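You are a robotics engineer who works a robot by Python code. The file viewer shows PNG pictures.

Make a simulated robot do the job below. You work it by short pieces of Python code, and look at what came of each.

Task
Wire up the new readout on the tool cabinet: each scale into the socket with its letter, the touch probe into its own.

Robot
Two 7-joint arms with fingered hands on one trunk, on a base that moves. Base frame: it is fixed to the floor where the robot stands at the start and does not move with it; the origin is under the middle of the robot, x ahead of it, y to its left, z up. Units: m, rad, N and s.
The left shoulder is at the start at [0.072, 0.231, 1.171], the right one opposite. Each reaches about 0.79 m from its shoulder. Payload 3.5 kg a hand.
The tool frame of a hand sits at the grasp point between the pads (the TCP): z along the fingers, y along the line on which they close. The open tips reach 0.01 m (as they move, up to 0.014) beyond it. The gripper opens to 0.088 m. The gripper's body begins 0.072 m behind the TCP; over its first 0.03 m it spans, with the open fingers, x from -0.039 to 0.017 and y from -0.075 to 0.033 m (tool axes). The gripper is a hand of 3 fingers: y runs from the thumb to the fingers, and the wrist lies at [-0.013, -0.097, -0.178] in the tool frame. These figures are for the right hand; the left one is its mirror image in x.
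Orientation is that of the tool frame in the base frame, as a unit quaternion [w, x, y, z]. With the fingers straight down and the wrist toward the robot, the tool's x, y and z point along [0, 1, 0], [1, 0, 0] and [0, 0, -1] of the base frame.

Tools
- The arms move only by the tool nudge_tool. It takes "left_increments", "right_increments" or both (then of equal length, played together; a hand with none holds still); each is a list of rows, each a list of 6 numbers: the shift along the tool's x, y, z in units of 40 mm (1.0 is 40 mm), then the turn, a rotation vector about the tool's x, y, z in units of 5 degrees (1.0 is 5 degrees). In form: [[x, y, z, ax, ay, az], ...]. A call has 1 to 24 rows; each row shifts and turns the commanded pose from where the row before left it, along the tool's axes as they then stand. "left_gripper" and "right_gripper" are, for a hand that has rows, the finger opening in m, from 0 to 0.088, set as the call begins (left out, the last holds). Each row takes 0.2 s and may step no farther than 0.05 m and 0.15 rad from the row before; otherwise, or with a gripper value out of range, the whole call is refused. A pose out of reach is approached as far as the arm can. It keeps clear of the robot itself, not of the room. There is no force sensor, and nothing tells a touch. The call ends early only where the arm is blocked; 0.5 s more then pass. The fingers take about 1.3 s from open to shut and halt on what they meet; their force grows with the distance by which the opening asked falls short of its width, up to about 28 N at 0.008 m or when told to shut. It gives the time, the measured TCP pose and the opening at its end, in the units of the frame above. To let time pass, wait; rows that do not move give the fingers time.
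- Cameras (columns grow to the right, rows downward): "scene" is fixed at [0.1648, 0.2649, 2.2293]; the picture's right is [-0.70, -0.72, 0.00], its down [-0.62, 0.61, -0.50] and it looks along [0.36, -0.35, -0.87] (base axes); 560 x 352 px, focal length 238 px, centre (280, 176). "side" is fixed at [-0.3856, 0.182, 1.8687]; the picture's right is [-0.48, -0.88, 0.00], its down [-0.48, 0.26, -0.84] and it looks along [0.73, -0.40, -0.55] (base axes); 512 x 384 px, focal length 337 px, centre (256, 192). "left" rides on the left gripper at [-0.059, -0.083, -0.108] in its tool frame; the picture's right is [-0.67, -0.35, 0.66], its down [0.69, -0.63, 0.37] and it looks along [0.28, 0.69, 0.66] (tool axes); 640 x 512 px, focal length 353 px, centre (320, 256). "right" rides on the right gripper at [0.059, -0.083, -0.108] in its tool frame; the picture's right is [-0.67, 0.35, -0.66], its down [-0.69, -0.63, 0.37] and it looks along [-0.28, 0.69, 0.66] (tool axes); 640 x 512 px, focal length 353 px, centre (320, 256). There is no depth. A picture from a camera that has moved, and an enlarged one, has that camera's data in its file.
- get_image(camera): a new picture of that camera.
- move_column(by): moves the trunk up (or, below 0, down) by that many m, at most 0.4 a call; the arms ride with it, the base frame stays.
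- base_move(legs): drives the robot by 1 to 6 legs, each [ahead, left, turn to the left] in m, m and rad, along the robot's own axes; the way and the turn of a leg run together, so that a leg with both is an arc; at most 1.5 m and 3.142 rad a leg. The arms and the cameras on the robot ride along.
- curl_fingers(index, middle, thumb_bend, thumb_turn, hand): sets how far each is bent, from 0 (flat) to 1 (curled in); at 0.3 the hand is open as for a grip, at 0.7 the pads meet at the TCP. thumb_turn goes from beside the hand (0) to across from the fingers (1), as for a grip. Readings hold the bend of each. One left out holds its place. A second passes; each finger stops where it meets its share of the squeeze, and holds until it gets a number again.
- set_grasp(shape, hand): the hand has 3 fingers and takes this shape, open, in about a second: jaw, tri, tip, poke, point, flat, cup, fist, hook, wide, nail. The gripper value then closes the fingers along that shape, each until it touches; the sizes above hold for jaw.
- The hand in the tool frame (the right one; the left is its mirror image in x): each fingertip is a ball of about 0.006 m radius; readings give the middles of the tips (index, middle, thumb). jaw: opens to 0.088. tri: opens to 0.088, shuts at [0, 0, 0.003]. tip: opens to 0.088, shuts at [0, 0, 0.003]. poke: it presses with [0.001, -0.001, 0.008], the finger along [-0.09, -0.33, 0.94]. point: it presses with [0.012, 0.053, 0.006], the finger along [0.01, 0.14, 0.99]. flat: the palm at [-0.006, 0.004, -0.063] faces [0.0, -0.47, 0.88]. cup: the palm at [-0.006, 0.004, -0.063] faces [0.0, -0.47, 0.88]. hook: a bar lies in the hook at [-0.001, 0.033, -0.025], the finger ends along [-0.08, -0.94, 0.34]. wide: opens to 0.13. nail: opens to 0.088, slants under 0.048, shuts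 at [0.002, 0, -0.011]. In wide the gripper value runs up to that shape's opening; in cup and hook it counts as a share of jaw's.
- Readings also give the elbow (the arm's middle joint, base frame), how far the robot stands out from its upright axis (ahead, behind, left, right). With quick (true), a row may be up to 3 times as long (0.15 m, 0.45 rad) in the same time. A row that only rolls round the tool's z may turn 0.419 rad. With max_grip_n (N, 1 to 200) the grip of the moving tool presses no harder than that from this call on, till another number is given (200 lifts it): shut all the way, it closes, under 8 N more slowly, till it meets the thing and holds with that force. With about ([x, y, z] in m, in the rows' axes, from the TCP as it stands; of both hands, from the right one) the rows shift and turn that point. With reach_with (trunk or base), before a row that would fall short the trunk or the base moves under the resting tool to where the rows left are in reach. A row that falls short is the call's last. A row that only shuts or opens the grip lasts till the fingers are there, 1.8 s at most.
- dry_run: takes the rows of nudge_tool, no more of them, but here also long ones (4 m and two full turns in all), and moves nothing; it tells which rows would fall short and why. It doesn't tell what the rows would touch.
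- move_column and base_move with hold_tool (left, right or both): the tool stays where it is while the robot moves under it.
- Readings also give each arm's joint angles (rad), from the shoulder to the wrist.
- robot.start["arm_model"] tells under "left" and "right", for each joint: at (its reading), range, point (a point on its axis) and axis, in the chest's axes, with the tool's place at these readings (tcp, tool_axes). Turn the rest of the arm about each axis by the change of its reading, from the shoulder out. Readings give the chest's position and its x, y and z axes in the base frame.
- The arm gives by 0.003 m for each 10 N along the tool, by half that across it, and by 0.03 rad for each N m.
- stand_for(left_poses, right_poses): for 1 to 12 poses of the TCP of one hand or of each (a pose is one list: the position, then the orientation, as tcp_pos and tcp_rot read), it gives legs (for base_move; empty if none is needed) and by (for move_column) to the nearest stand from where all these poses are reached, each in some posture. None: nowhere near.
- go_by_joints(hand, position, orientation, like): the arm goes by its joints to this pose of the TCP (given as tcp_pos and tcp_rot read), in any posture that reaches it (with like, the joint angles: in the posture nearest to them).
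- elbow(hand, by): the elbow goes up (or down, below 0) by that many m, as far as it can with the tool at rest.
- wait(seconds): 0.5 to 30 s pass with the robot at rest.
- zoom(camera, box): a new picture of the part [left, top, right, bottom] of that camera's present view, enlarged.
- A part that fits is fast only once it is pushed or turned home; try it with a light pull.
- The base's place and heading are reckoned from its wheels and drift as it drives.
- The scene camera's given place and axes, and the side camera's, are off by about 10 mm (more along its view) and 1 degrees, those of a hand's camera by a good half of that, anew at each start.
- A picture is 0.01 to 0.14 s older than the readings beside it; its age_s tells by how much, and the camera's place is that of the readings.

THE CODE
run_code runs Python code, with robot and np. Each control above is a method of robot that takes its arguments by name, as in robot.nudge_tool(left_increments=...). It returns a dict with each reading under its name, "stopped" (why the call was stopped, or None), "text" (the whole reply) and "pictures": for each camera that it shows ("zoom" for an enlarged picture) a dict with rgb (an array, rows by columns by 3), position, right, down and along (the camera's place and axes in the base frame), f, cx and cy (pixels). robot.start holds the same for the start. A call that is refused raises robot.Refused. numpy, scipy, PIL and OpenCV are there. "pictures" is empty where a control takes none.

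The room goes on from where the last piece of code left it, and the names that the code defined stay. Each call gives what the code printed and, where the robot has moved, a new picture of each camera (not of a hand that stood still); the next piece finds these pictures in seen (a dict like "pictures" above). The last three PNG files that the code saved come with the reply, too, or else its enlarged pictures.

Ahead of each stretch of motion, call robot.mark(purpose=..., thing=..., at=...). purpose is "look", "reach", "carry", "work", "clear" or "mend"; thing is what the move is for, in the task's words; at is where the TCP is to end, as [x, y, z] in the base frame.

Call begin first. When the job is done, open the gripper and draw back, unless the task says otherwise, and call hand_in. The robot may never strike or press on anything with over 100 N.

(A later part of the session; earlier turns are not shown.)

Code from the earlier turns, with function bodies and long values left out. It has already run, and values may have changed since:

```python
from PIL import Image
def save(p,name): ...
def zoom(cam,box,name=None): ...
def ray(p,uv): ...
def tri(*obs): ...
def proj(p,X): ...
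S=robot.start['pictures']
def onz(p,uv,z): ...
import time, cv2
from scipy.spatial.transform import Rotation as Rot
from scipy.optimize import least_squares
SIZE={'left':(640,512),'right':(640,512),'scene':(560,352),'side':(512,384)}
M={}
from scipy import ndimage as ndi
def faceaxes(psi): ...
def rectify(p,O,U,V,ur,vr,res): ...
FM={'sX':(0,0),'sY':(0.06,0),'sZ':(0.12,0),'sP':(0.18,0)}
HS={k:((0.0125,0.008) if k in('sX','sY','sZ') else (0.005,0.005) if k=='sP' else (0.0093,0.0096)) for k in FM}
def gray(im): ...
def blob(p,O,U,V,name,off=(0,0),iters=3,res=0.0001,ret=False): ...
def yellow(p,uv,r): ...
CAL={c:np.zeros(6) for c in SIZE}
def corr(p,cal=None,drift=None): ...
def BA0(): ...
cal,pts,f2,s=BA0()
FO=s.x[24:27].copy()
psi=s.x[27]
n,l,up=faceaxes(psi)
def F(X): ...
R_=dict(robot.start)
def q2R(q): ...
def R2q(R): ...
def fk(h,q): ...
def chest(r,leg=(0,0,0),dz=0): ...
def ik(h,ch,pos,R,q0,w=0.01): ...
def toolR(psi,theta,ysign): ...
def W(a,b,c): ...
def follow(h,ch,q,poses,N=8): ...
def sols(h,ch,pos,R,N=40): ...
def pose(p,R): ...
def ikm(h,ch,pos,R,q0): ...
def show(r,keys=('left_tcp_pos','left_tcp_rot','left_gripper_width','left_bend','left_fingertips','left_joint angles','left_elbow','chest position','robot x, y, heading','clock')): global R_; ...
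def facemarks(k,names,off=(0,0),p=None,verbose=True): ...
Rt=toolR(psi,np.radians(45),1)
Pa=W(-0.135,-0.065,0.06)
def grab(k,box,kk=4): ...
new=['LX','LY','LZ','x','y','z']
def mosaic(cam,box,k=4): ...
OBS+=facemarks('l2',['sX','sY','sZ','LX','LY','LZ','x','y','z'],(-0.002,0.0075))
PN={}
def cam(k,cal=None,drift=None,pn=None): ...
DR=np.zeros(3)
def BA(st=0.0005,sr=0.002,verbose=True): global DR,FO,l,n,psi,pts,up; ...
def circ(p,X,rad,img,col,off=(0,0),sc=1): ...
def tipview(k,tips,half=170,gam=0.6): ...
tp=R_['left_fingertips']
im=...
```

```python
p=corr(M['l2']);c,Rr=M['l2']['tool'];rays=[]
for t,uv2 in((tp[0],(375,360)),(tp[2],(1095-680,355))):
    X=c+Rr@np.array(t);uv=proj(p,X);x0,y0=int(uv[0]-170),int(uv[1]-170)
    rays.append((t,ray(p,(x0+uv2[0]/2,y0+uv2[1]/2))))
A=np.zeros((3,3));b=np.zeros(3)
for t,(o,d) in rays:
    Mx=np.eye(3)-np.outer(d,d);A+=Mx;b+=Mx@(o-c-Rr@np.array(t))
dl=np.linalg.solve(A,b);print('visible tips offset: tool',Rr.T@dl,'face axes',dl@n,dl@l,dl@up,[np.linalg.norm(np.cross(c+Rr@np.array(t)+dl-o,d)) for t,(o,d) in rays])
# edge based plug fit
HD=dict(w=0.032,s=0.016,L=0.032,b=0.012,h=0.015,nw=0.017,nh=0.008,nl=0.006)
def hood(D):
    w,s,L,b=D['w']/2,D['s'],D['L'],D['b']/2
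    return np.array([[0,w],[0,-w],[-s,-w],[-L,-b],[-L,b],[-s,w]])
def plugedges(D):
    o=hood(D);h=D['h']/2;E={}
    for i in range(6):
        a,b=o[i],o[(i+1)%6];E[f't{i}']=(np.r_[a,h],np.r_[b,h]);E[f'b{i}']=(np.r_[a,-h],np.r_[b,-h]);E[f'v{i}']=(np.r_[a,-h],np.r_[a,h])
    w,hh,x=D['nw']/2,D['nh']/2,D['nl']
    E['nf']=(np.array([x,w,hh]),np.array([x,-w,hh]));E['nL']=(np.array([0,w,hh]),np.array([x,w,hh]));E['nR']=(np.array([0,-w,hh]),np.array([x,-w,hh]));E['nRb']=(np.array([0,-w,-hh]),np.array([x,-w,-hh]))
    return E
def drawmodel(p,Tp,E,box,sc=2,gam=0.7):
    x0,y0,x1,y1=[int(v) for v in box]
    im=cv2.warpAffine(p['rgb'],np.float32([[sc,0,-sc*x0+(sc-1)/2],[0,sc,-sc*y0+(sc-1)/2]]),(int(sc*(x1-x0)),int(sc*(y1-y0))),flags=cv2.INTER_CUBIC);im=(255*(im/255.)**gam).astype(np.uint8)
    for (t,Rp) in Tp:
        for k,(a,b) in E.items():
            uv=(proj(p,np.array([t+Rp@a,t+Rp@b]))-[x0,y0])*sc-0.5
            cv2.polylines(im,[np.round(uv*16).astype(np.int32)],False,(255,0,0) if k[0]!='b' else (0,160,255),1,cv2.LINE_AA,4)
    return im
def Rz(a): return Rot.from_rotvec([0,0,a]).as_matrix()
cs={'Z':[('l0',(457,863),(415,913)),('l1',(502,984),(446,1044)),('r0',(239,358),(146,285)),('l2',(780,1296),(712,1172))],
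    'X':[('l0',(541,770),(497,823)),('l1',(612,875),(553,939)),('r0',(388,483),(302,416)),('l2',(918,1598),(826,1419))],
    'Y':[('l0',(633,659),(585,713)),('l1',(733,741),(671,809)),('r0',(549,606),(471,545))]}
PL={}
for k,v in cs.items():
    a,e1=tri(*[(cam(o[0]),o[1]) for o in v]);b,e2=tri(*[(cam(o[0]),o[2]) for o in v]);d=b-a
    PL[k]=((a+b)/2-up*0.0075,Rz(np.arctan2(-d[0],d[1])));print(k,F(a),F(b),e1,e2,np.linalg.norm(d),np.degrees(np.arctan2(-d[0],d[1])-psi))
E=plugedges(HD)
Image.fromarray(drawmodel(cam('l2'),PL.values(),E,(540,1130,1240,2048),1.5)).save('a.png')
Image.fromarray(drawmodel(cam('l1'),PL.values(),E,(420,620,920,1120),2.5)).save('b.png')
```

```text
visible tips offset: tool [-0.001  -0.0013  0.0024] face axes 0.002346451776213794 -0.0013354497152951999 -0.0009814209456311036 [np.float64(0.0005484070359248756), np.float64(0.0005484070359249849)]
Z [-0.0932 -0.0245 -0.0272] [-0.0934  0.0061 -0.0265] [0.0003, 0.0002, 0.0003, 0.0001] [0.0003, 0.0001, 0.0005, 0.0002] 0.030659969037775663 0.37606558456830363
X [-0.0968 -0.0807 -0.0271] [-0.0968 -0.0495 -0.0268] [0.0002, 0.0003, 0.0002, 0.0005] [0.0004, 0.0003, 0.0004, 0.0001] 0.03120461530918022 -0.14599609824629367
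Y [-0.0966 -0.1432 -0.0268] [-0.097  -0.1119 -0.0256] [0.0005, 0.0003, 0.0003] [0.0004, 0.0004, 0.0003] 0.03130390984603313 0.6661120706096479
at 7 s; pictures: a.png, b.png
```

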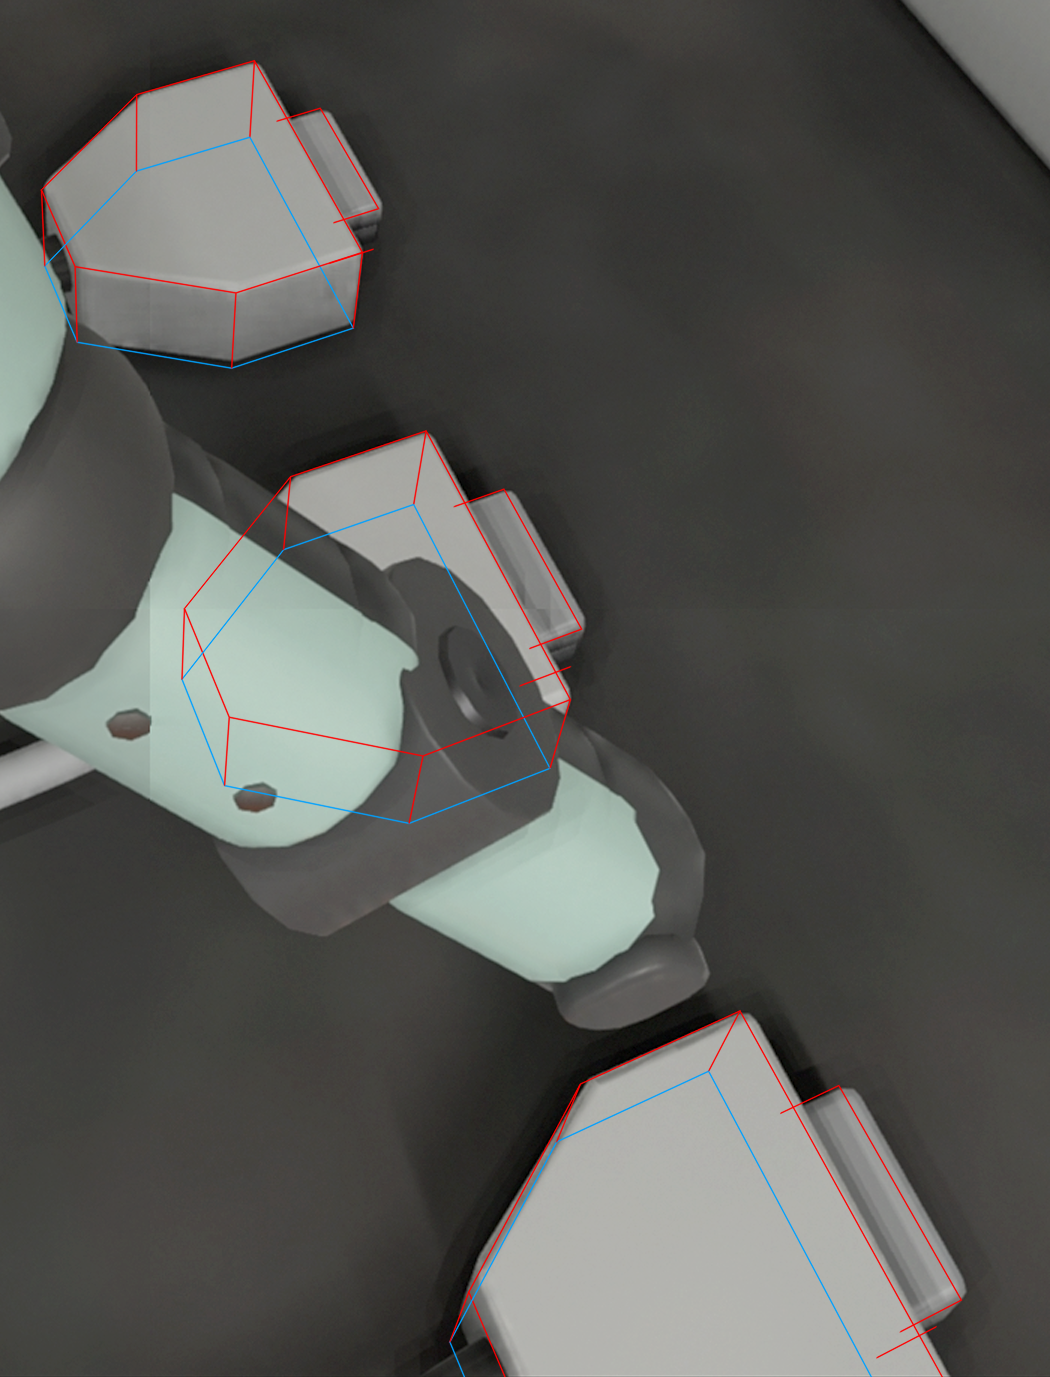

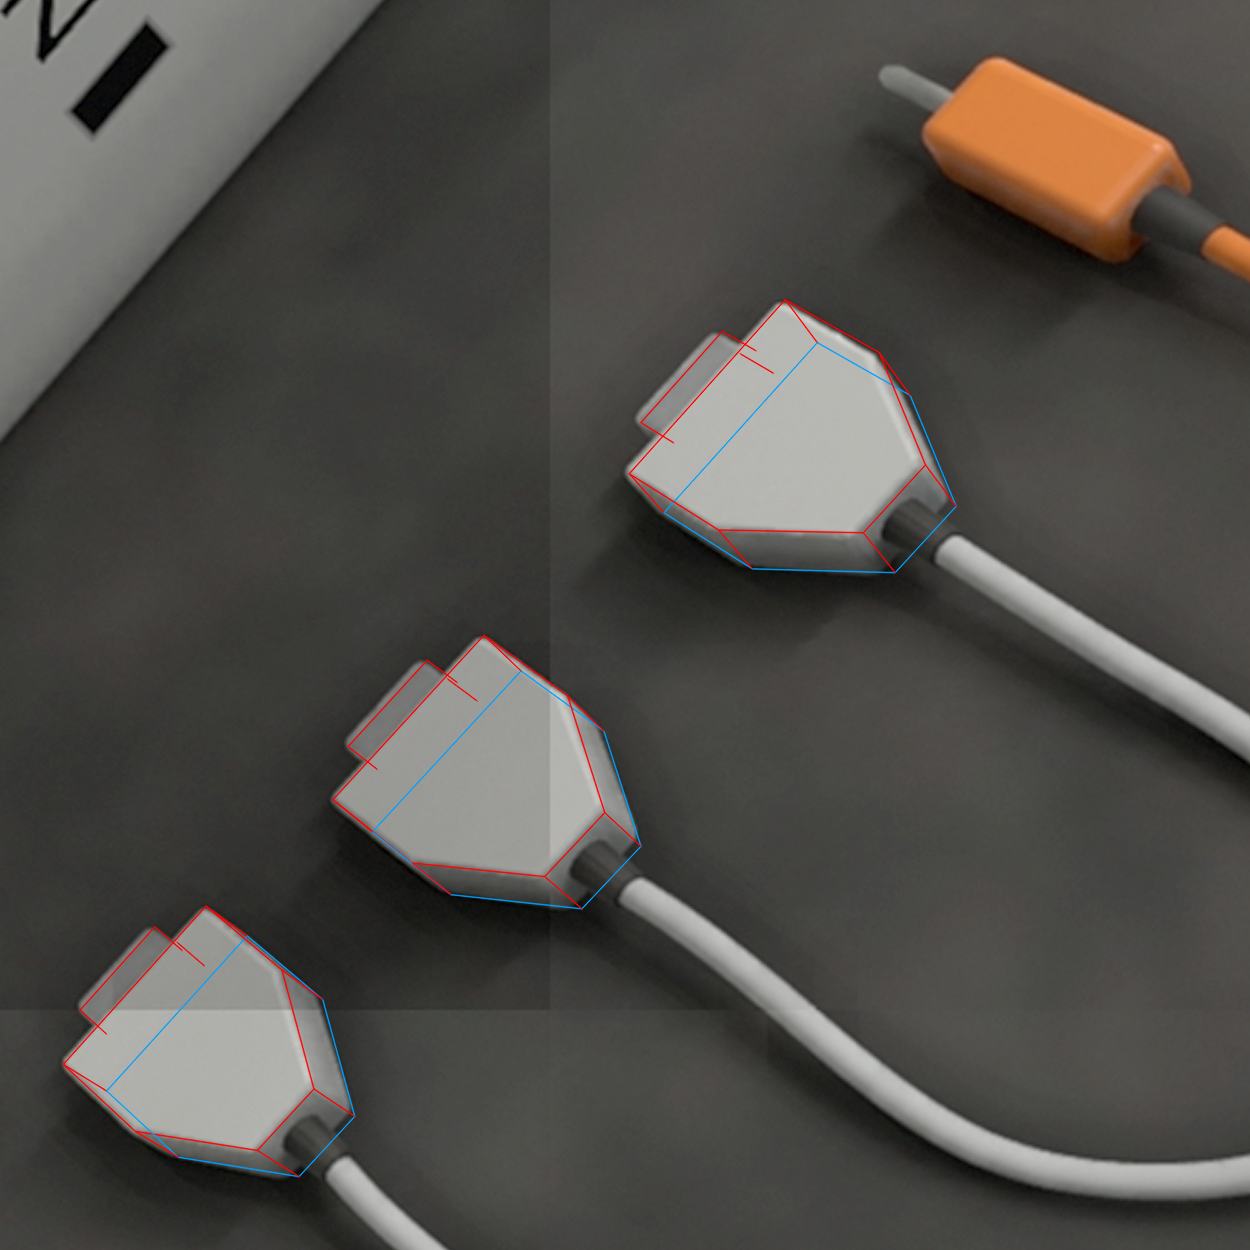

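```python
c,Rr=M['l2']['tool']
def crop(p,box,sc=2,gam=0.6): return drawmodel(p,[],{},box,sc,gam)
a=crop(M['l2'],(200,800,700,1350),2,0.5);b=crop(M['si2'],(130,160,290,270),6,0.6)
# epipolar lines of the two visible middle-finger joints
for uv in [(433,1049),(525,1200)]:
    o,d=ray(cam('l2'),uv)
    for t in np.arange(0.10,0.19,0.01):
        X=o+d*t;q=(proj(cam('si2'),X)-[130,160])*6;cv2.circle(b,(int(q[0]),int(q[1])),3,(255,0,0),-1);cv2.putText(b,str(round(t*100)),(int(q[0])+4,int(q[1])),0,0.45,(255,255,0))
        print(uv,round(t,2),(Rr.T@(X-c)).round(3))
Image.fromarray(a).save('a.png');Image.fromarray(b).save('b.png')
```

```text
(433, 1049) 0.1 [-0.018 -0.015 -0.054]
(433, 1049) 0.11 [-0.014 -0.007 -0.048]
(433, 1049) 0.12 [-0.011 -0.    -0.042]
(433, 1049) 0.13 [-0.007  0.007 -0.037]
(433, 1049) 0.14 [-0.003  0.014 -0.031]
(433, 1049) 0.15 [ 0.001  0.022 -0.025]
(433, 1049) 0.16 [ 0.005  0.029 -0.019]
(433, 1049) 0.17 [ 0.009  0.036 -0.014]
(433, 1049) 0.18 [ 0.013  0.043 -0.008]
(525, 1200) 0.1 [-0.015 -0.024 -0.046]
(525, 1200) 0.11 [-0.011 -0.017 -0.039]
(525, 1200) 0.12 [-0.007 -0.011 -0.033]
(525, 1200) 0.13 [-0.003 -0.005 -0.026]
(525, 1200) 0.14 [ 0.001  0.002 -0.02 ]
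(525, 1200) 0.15 [ 0.006  0.008 -0.013]
(525, 1200) 0.16 [ 0.01   0.014 -0.007]
(525, 1200) 0.17 [ 0.014  0.021 -0.   ]
(525, 1200) 0.18 [0.018 0.027 0.006]
at 7 s; pictures: a.png, b.png
```

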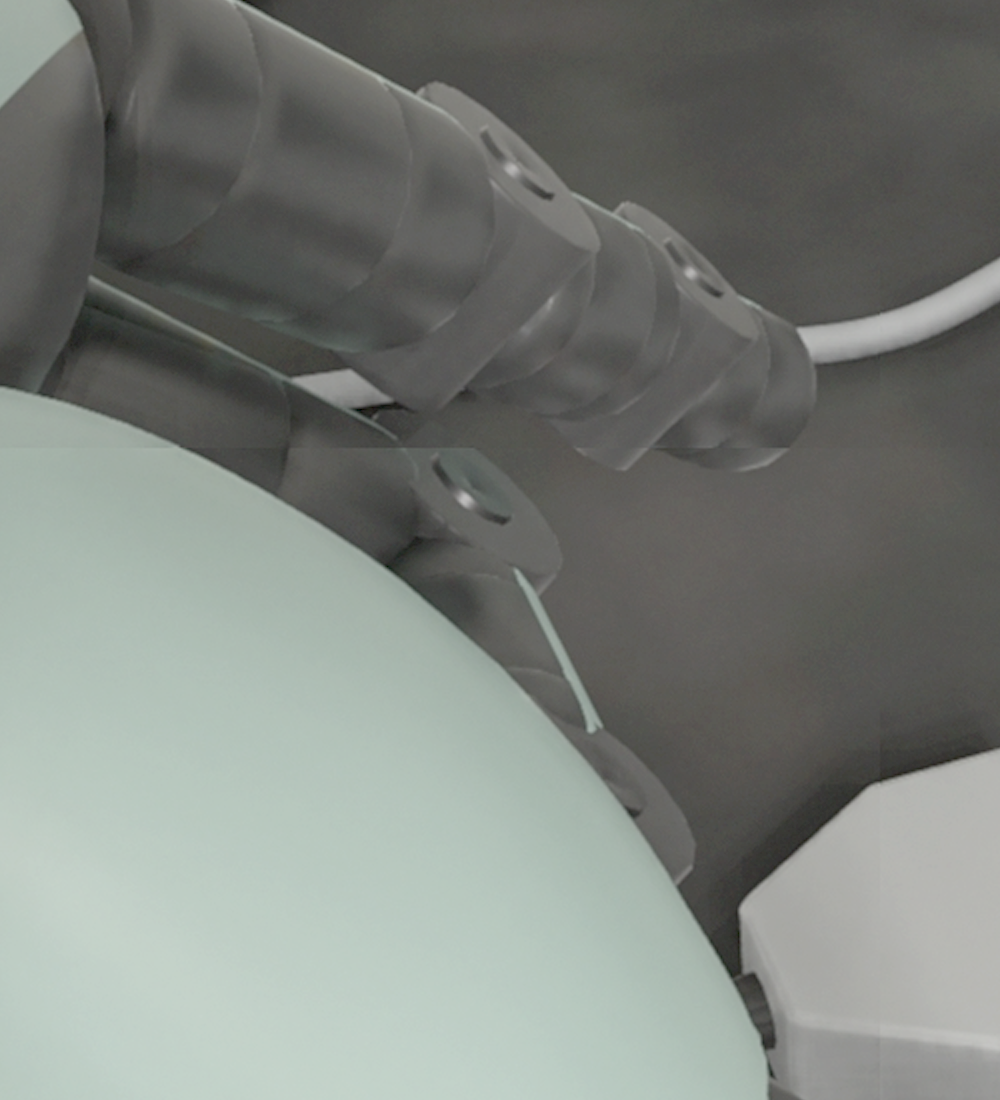

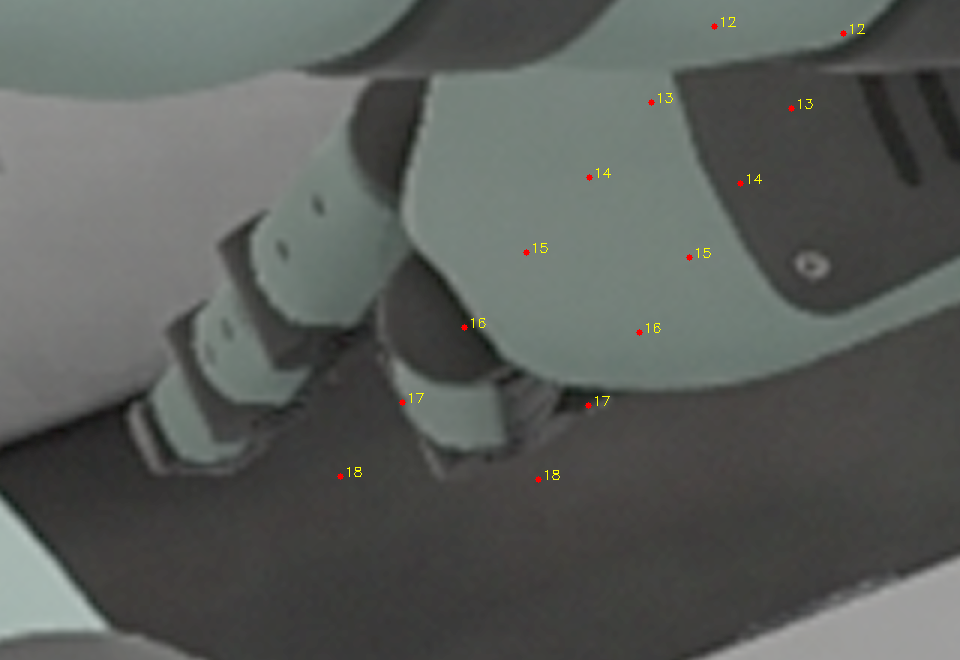

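```python
CMD=[Pa.copy(),Rt.copy()]
def mkrows(poses,start=None):
    p,R=CMD if start is None else start;rows=[]
    for p1,R1 in poses:
        rows.append([float(v) for v in np.r_[R.T@(p1-p)/0.04,Rot.from_matrix(R.T@R1).as_rotvec()/np.radians(5)]]);p,R=p1,R1
    return rows
def seg(p1,R1,N,start=None,ease=True):
    p,R=CMD if start is None else start;rv=Rot.from_matrix(R.T@R1).as_rotvec();out=[]
    for k in range(1,N+1):
        t=k/N;s=t*t*(3-2*t)*0.7+0.3*t if ease else t
        out.append((p+(p1-p)*s,R@Rot.from_rotvec(rv*s).as_matrix()))
    return out
def run(poses,grip=None,**kw):
    a=dict(left_increments=mkrows(poses),**kw)
    if grip is not None: a['left_gripper']=grip
    r=robot.nudge_tool(**a);CMD[0],CMD[1]=poses[-1][0].copy(),poses[-1][1].copy()
    show(r,('left_gripper_width','left_bend','left_fingertips','left_joint angles','clock'))
    e=np.array(r['left_tcp_pos'])-CMD[0]
    print('  tcp(face mm)',(F(r['left_tcp_pos'])*1000).round(1),'meas-cmd',(np.array([e@n,e@l,e@up])*1000).round(1),'rot err',np.degrees(Rot.from_matrix(q2R(r['left_tcp_rot'])@CMD[1].T).as_rotvec()).round(2))
    return r
R37=toolR(psi,np.radians(37),1)
ps=seg(W(-0.113,-0.065,0.0),R37,6)
print(robot.dry_run(left_increments=mkrows(ps+[(W(-0.111,-0.065,-0.03),R37),(W(-0.04,0,0.01),R37),(W(-0.008,0,0.005),R37),(W(-0.008,-0.175,0.005),R37),(W(-0.11,-0.18,-0.03),R37)]))['text'])
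r=run(ps,0.044)
```

```text
every row is in reach
left fingertips at the last pose, as now bent (base frame): [[0.737, 0.209, 0.966], [0.713, 0.154, 0.994], [0.748, 0.111, 0.966]]
stopped: None
  left_gripper_width 0.0426
  left_bend [0.5, 0.93, 0.51, 1.0]
  left_fingertips [[-0.0002, 0.0268, 0.0023], [0.0074, -0.0026, -0.0396], [0.0008, -0.0283, 0.0028]]
  left_joint angles [1.922, 1.08, -1.868, 2.035, 1.829, -2.122, -2.276]
  clock 8.9
  tcp(face mm) [-113.3  -65.4   -0.6] meas-cmd [-0.3 -0.4 -0.6] rot err [ 0.03 -0.05  0.01]
at 9 s; pictures: scene, left, side
```

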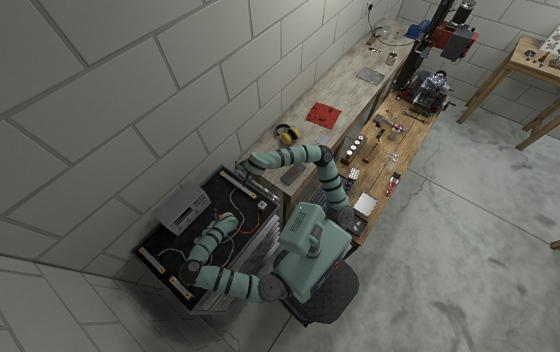

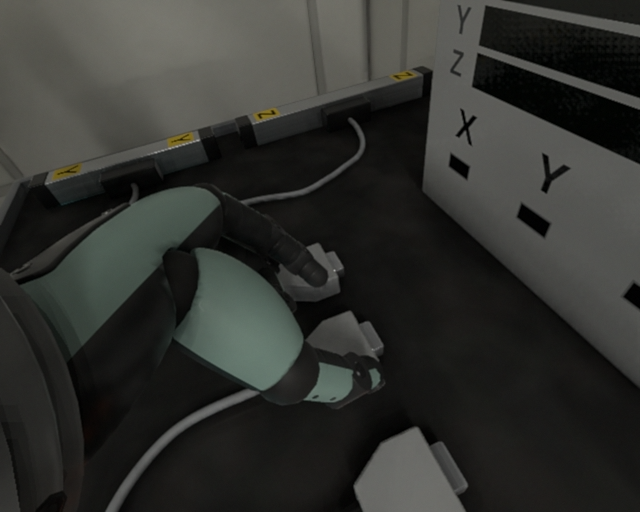

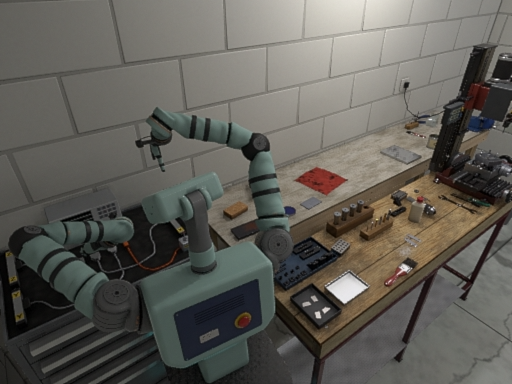

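```python
grab('l3',[160,0,640,512])
OBS+=facemarks('l3',['sX','sY','LX','LY','y','z'])
BA()
def fixedzoom(cn,X,nm,k=6):
    S[cn]['stand']=0;M['tmp']=S[cn];uv=proj(cam('tmp'),X);w,h=np.array(SIZE[cn])/k
    M[nm]=zoom(cn,[uv[0]-w/2,uv[1]-h/2,uv[0]+w/2,uv[1]+h/2])|{'cam':cn,'stand':0};return M[nm]
def tipsdraw(k,im,off,sc,tool,tips):
    for t in tips: circ(cam(k),tool[0]+tool[1]@np.array(t),0.006,im,(255,255,0),off,sc)
tp=R_['left_fingertips']
im=drawmodel(cam('l3'),[],E,(350,850,1150,1750),1.5,0.6);tipsdraw('l3',im,(350,850),1.5,M['l3']['tool'],tp);Image.fromarray(im).save('a.png')
for cn,nm in(('scene','sc3'),('side','si3')):
    fixedzoom(cn,np.array(R_['left_tcp_pos']),nm);im=crop(M[nm],(130,70,430,300),3.5,0.7);tipsdraw(nm,im,(130,70),3.5,M['l3']['tool'],tp);Image.fromarray(im).save(nm+'.png')
```

```text
l3 sX [1195.5  665.8] [-1.77 -0.26] 169.2 [18.31  9.24]
l3 sY [1490.9  880.9] [-1.29 -0.4 ] 171.0 [18.38  9.29]
l3 LX [1224.   509.4] [-1.51 -0.01] 110.9 [12.88 17.01]
l3 LY [1562.6  696.6] [-1.07 -0.13] 89.0 [11.11 16.07]
l3 y [1211.    73.5] [-1.45  0.26] 28.8 [ 7.17 10.77]
l3 z [1187.   254.3] [-1.53  0.17] 54.0 [ 8.18 14.42]
l0 rms px 0.12 (array([-0.02, -0.02, -0.04]), array([-0.07, -0.06, -0.05]))
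l0b rms px 0.22 (array([ 0.02,  0.01, -0.06]), array([-0.02,  0.02,  0.05]))
l1 rms px 0.11 (array([0.12, 0.  , 0.1 ]), array([ 0.12,  0.05, -0.04]))
l2 rms px 0.24 (array([ 0.07, -0.01,  0.02]), array([-0.35,  0.17,  0.17]))
l3 rms px 0.15 (array([-0.1 , -0.07, -0.05]), array([ 0.27, -0.23, -0.18]))
r0 rms px 0.08 (array([0.07, 0.04, 0.03]), array([ 0.1 ,  0.1 , -0.17]))
r1 rms px 0.09 (array([-0.02, -0.01, -0.01]), array([-0.03, -0.01,  0.22]))
sc0 rms px 0.08 
si0 rms px 0.11 
face [0.8255 0.3531 0.9984] 7.56 sd [0.0011 0.0012 0.0027 0.0033] drift [ 0.0001  0.001  -0.002 ] pitch 0.05808519848581841 0.05809692349300058 0.058104963998966676
left cal [-0.3526 -0.0253  0.4304] [-0.0021  0.0019 -0.0053] sd [0.1014 0.1035 0.1357] [0.0011 0.0013 0.0026]
at 9 s; pictures: a.png, sc3.png, si3.png
```

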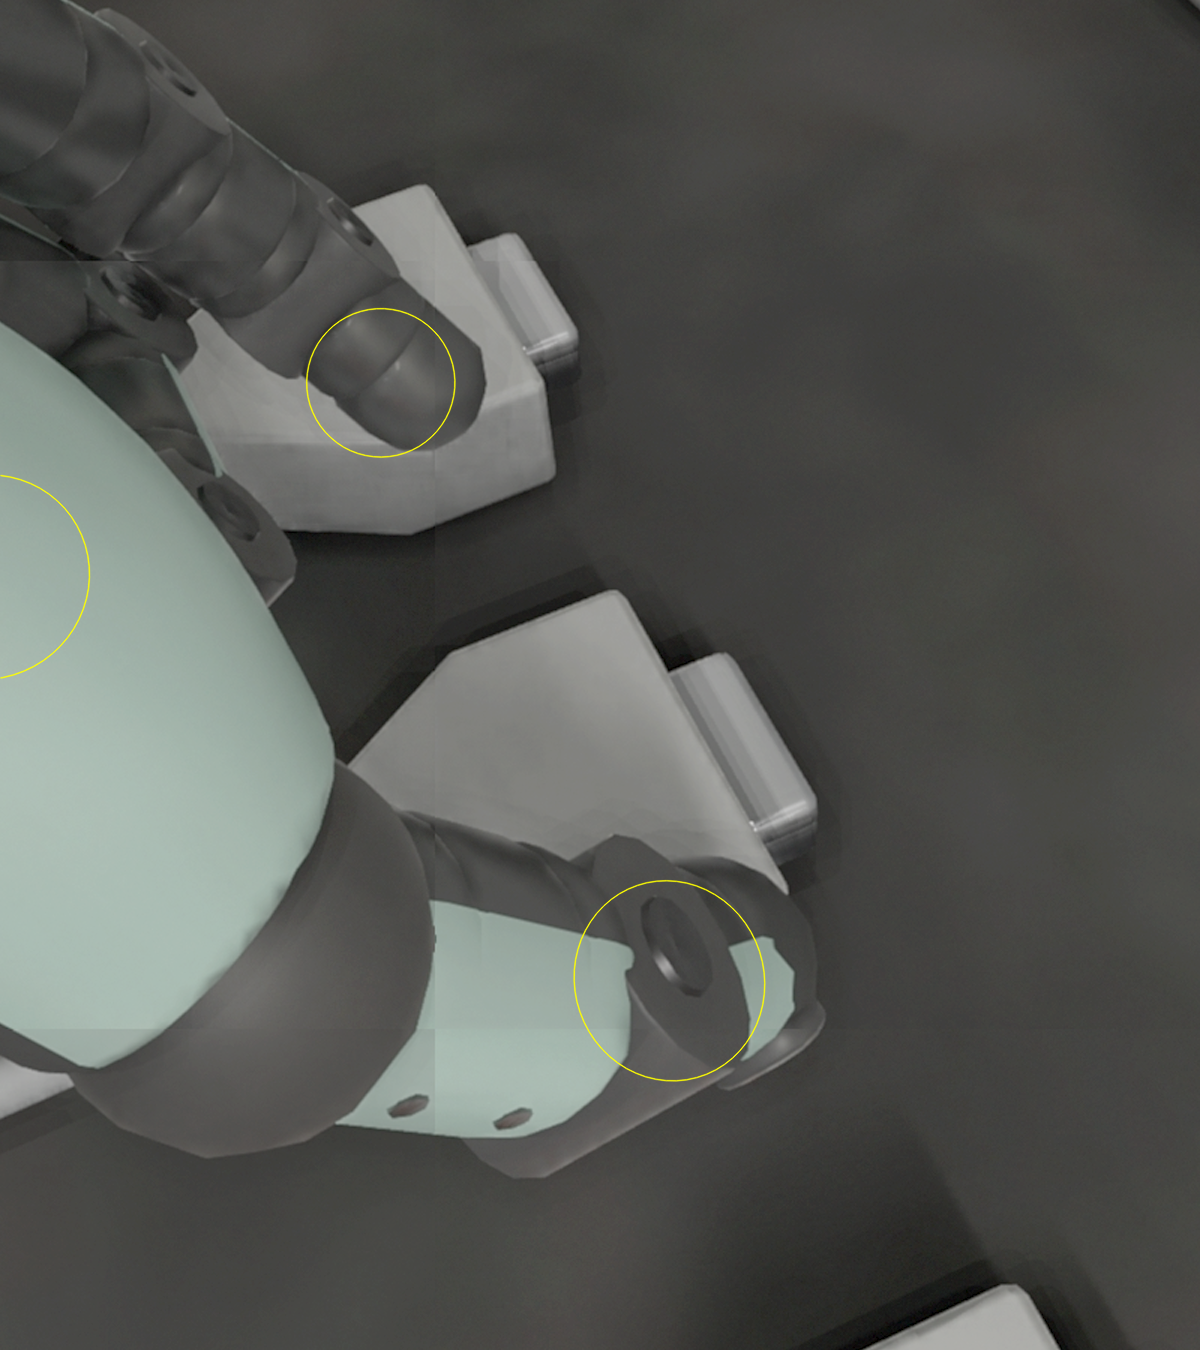

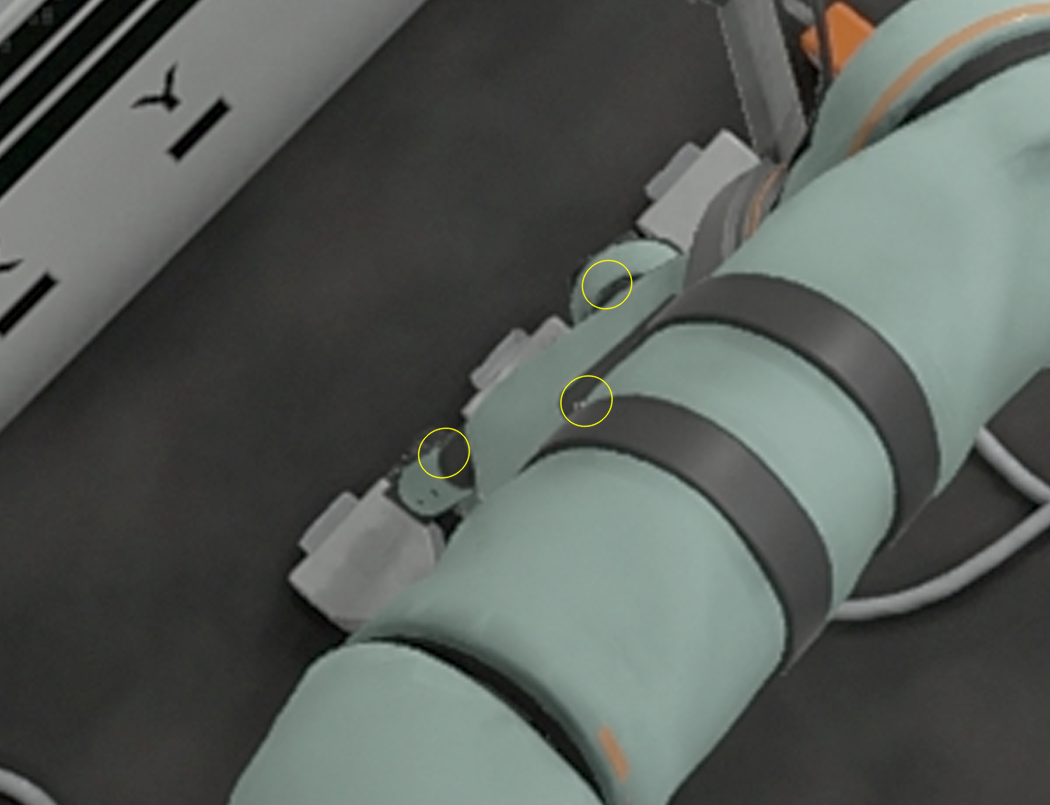

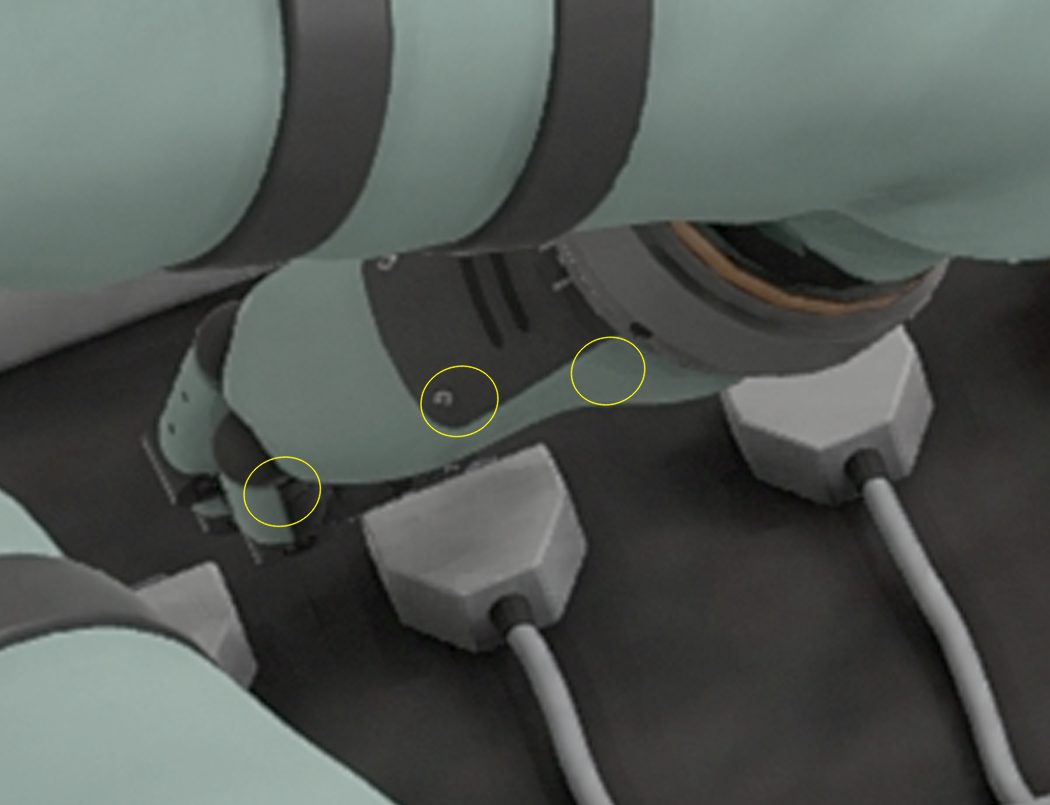

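```python
c,Rr=M['l3']['tool'];p=corr(M['l3'])
def ontoolx(uv,x):
    o,d=ray(p,(350+uv[0]/1.5,850+uv[1]/1.5));o=Rr.T@(o-c);d=Rr.T@d;return o+d*(x-o[0])/d[0]
J={'thumbIP':ontoolx((677,945),-0.009),'midDIP':ontoolx((228,510),0.001),'midPIP':ontoolx((133,293),0.001),'idxDIP':ontoolx((345,222),-0.007),'idxPIP':ontoolx((170,68),-0.008),'idxtip':ontoolx((420,385),0),'thtip':ontoolx((725,950),0)}
for k,v in J.items(): print(k,v)
# edge fitting of a hood
def edgepts(p,t,Rp,E,names,search=12,ns=14,rng_=None):
    g=p.setdefault('g',cv2.GaussianBlur(gray(p['rgb']),(0,0),1.0));out=[]
    for nm in names:
        lo,hi=0.12,0.88
        if isinstance(nm,tuple): nm,lo,hi=nm
        a,b=E[nm];A,B=proj(p,np.array([t+Rp@a,t+Rp@b]));d=(B-A)/np.linalg.norm(B-A);nn=np.array([-d[1],d[0]])
        for s_ in np.linspace(lo,hi,ns):
            q=proj(p,t+Rp@(a+(b-a)*s_));ts=np.arange(-search,search+.01,0.25)
            prof=np.mean([ndi.map_coordinates(g,[q[1]+nn[1]*ts+d[1]*w-0.5,q[0]+nn[0]*ts+d[0]*w-0.5],order=1) for w in(-2,-1,0,1,2)],0)
            gr=np.abs(np.gradient(prof));i=np.argmax(gr)
            if 2<i<len(ts)-3 and gr[i]>0.6:
                sl=slice(max(0,i-6),i+7);out.append((nm,q+nn*np.average(ts[sl],weights=gr[sl]**2)))
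    return out
def capres(p,t,Rp,E,ep,rad):
    # silhouette of a rounded edge: distance of the ray from the edge's axis minus its radius (in m)
    r=[]
    for nm,uv in ep:
        a,b=E[nm];o,d=ray(p,uv);A=t+Rp@a;e=Rp@(b-a);w=np.cross(d,e);w/=np.linalg.norm(w)
        cen=t+Rp@(np.array([-0.013,0,0]) if nm[0]!='n' else np.array([0.002,0,0]))
        if w@(A-cen)<0: w=-w
        r.append(w@(o-A)-(rad[1] if nm[0]=='n' else rad[0]))
    return np.array(r)
def inner(D):
    r,rn=D['r'],D['rn'];tn=np.tan(np.arctan2((D['w']-D['b'])/2,D['L']-D['s'])/2);al=np.arctan2((D['w']-D['b'])/2,D['L']-D['s'])
    w,s,L,b=D['w']/2-r,D['s']-r*tn,D['L']-r,D['b']/2-r*np.tan((np.pi/2-al)/2)
    o=np.array([[-r,w],[-r,-w],[-s,-w],[-L,-b],[-L,b],[-s,w]]);h=D['h']/2-r;E={}
    for i in range(6):
        a,b=o[i],o[(i+1)%6];E[f't{i}']=(np.r_[a,h],np.r_[b,h]);E[f'b{i}']=(np.r_[a,-h],np.r_[b,-h]);E[f'v{i}']=(np.r_[a,-h],np.r_[a,h])
    w,hh,x=D['nw']/2-rn,D['nh']/2-rn,D['nl']-rn
    E['nf']=(np.array([x,w,hh]),np.array([x,-w,hh]));E['nL']=(np.array([0,w,hh]),np.array([x,w,hh]));E['nR']=(np.array([0,-w,hh]),np.array([x,-w,hh]));E['nRb']=(np.array([0,-w,-hh]),np.array([x,-w,-hh]))
    return E
HD.update(r=0.0009,rn=0.001,nl=0.0066,h=0.0148)
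for k,v in cs.items():
    a,e1=tri(*[(cam(o[0]),o[1]) for o in v]);b,e2=tri(*[(cam(o[0]),o[2]) for o in v]);d=b-a
    PL[k]=((a+b)/2-up*0.0073,Rz(psi))
T0=[('t0',0.04,0.18),('t0',0.82,0.96)]
views={('Z','l2'):T0+['t5','t4','b1','b2','v1','nf'],('X','l2'):[T0[0],'t5','nf'],('Y','l2'):[T0[0],'t5','t4','nf'],
 ('Z','l3'):[T0[0],('t5',0.55,0.9),'b1',('b2',0.1,0.6),'v1','nf'],('X','l3'):[T0[0],'t5',('t4',0.45,0.9),'nf'],('Y','l3'):[T0[0],'t5','t4','nf'],
 ('Z','l1'):T0+['t1','b2','b4','b5','nf'],('X','l1'):T0+['t1','b2','b4','b5','nf'],('Y','l1'):T0+['t1','b2','b4','b5','nf'],
 ('Z','r0'):T0+['t5','t4','b1','b2','nf'],('X','r0'):T0+['t5','t4','b1','b2','nf'],('Y','r0'):T0+['t5','t4','b1','b2','nf']}
dk=['w','s','L','h','nl']
for it in range(3):
    E=plugedges(HD);cm={k:cam(k) for k in('l1','l2','l3','r0')}
    EP={key:edgepts(cm[key[1]],*PL[key[0]],E,nms,search=10 if key[1] in('l2','l3') else 4,ns=8) for key,nms in views.items()}
    def res(x):
        D=HD|dict(zip(dk,x[:5]));Ei=inner(D);r=[]
        for (pk,vk),ep in EP.items():
            i='ZXY'.index(pk);y=x[5+6*i:11+6*i];r.append(capres(cm[vk],y[:3],Rz(psi)@Rot.from_rotvec(y[3:]).as_matrix(),Ei,ep,(D['r'],D['rn']))/0.0001)
        r.append(np.array([x[5+6*i+j] for i in range(3) for j in(3,4)])/0.003)
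        return np.concatenate(r)
    s=least_squares(res,np.r_[[HD[k] for k in dk],np.ravel([np.r_[PL[k][0],Rot.from_matrix(Rz(-psi)@PL[k][1]).as_rotvec()] for k in 'ZXY'])],x_scale=0.001,loss='soft_l1')
    HD.update(zip(dk,s.x[:5]))
    for i,k in enumerate('ZXY'): PL[k]=(s.x[5+6*i:8+6*i],Rz(psi)@Rot.from_rotvec(s.x[8+6*i:11+6*i]).as_matrix())
print(HD,np.median(np.abs(s.fun)))
def ang(Rp): return np.degrees(Rot.from_matrix(Rz(-psi)@Rp).as_rotvec()).round(2)
for k in PL: print(k,(F(PL[k][0])*1000).round(2),ang(PL[k][1]))
Image.fromarray(drawmodel(cam('l3'),PL.values(),plugedges(HD),(400,900,1300,2048),1.3)).save('a.png')
```

```text
thumbIP [-0.009  -0.0351 -0.0136]
midDIP [ 0.001   0.0037 -0.0234]
midPIP [ 0.001   0.0254 -0.0243]
idxDIP [-0.007   0.0367 -0.0042]
idxPIP [-0.008   0.045  -0.0213]
idxtip [0.     0.03   0.0084]
thtip [-0.     -0.0253  0.0099]
{'w': np.float64(0.032053682049700424), 's': np.float64(0.01616942716801216), 'L': np.float64(0.03367442549254305), 'b': 0.012, 'h': np.float64(0.014549031557293542), 'nw': 0.017, 'nh': 0.008, 'nl': np.float64(0.006398263543849268), 'r': 0.0009, 'rn': 0.001} 0.5583663349810133
Z [-92.56  -9.08 -34.12] [-0.04 -0.6  -0.25]
X [-95.91 -64.86 -34.19] [-0.06 -0.32 -0.04]
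Y [ -95.36 -127.17  -34.1 ] [ 0.23 -0.07  0.11]
at 9 s; pictures: a.png
```

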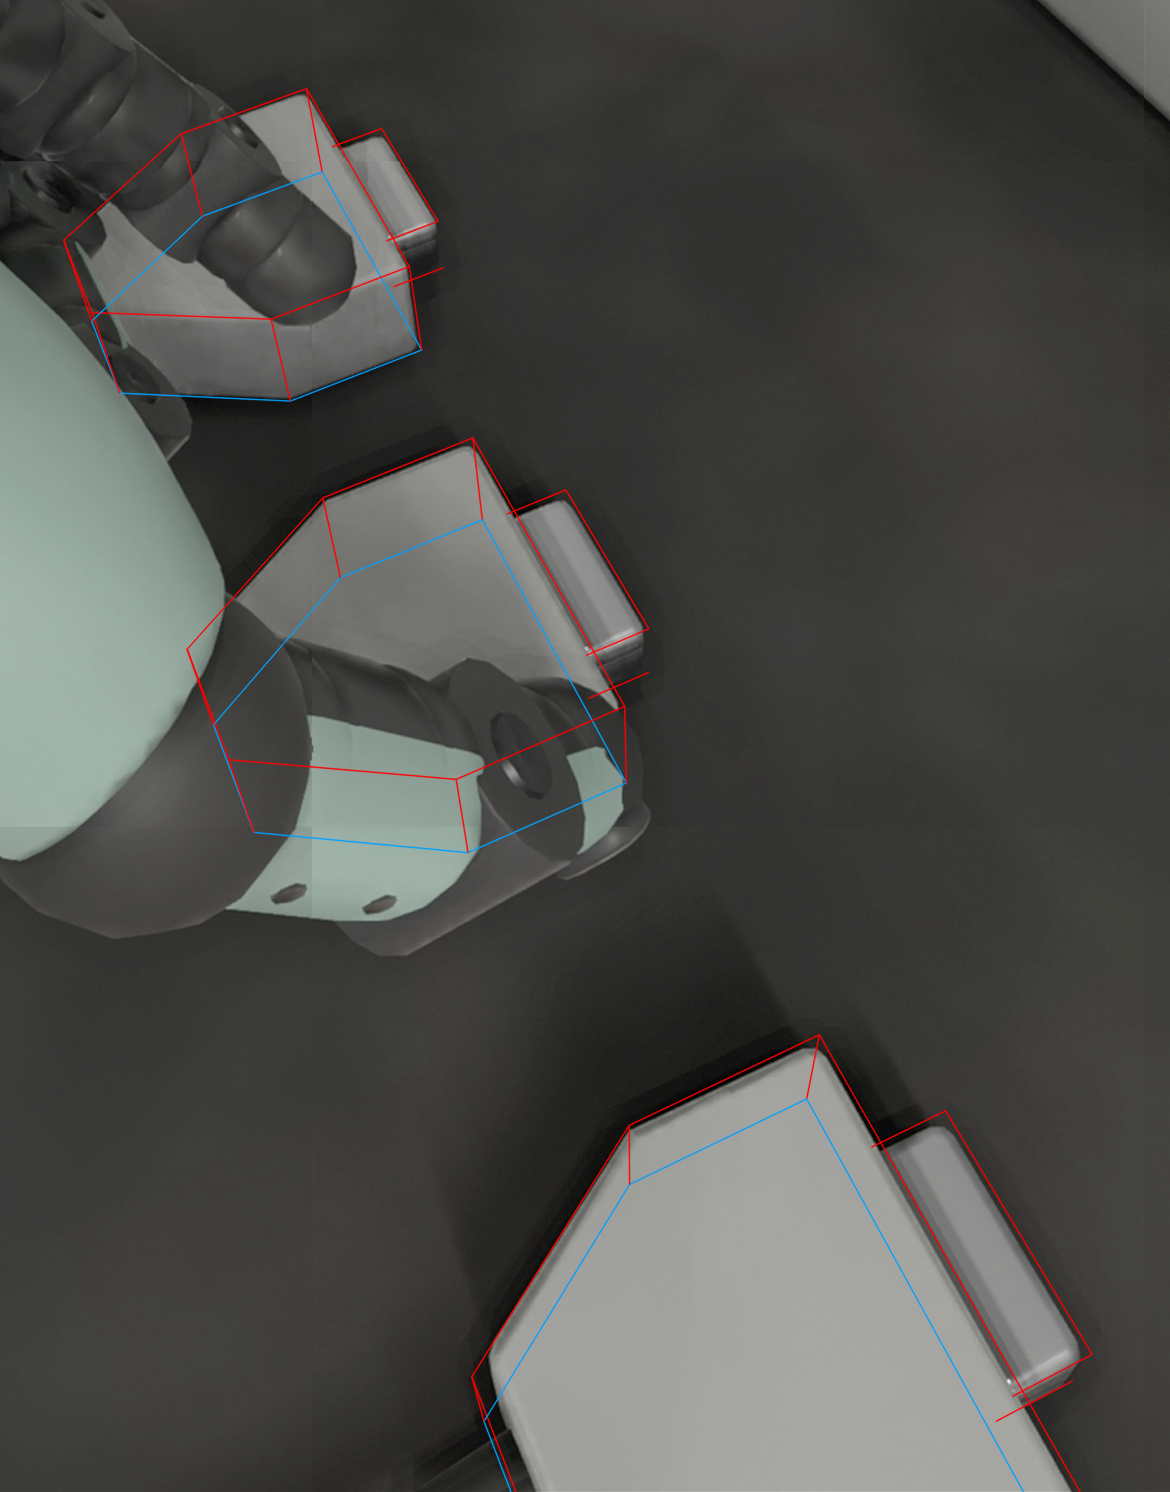

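```python
R37=toolR(psi,np.radians(37),1)
def graspP(k): 
    f=F(PL[k][0]);return W(f[0]-0.0117,f[1]+0.0006,f[2]+0.0038)
r=run(seg(graspP('X'),R37,5),0.040)
grab('l4',[160,0,640,512]);tp=R_['left_fingertips']
o=facemarks('l4',['sX','sY','LX','LY'])
im=drawmodel(cam('l4'),PL.values(),plugedges(HD),(350,850,1150,1750),1.5,0.6);tipsdraw('l4',im,(350,850),1.5,M['l4']['tool'],tp);Image.fromarray(im).save('a.png')
fixedzoom('side',np.array(R_['left_tcp_pos']),'si4');im=crop(M['si4'],(130,70,430,300),3.5,0.7);tipsdraw('si4',im,(130,70),3.5,M['l4']['tool'],tp);Image.fromarray(im).save('b.png')
```

```text
stopped: None
  left_gripper_width 0.0404
  left_bend [0.51, 0.93, 0.52, 1.0]
  left_fingertips [[-0.0006, 0.026, 0.0031], [0.0072, -0.0027, -0.0401], [-0.0015, -0.0277, 0.003]]
  left_joint angles [1.854, 1.045, -1.874, 2.004, 1.758, -2.089, -2.265]
  clock 10.4
  tcp(face mm) [-108.8  -66.4  -28.5] meas-cmd [-1.2 -2.1  1.9] rot err [-0.18 -0.17 -0.12]
l4 sX [1200.1  497.8] [ 0.03 -0.99] 167.4 [18.26  9.16]
l4 sY [1533.1  696.6] [ 0.4 -1. ] 171.0 [18.38  9.29]
l4 LX [1232.6  308.3] [ 0.2 -0.9] 111.5 [12.85 16.99]
l4 LY [1620.9  461.4] [ 0.47 -0.85] 87.3 [11.03 15.9 ]
at 10 s; pictures: scene, left, side, a.png, b.png
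```

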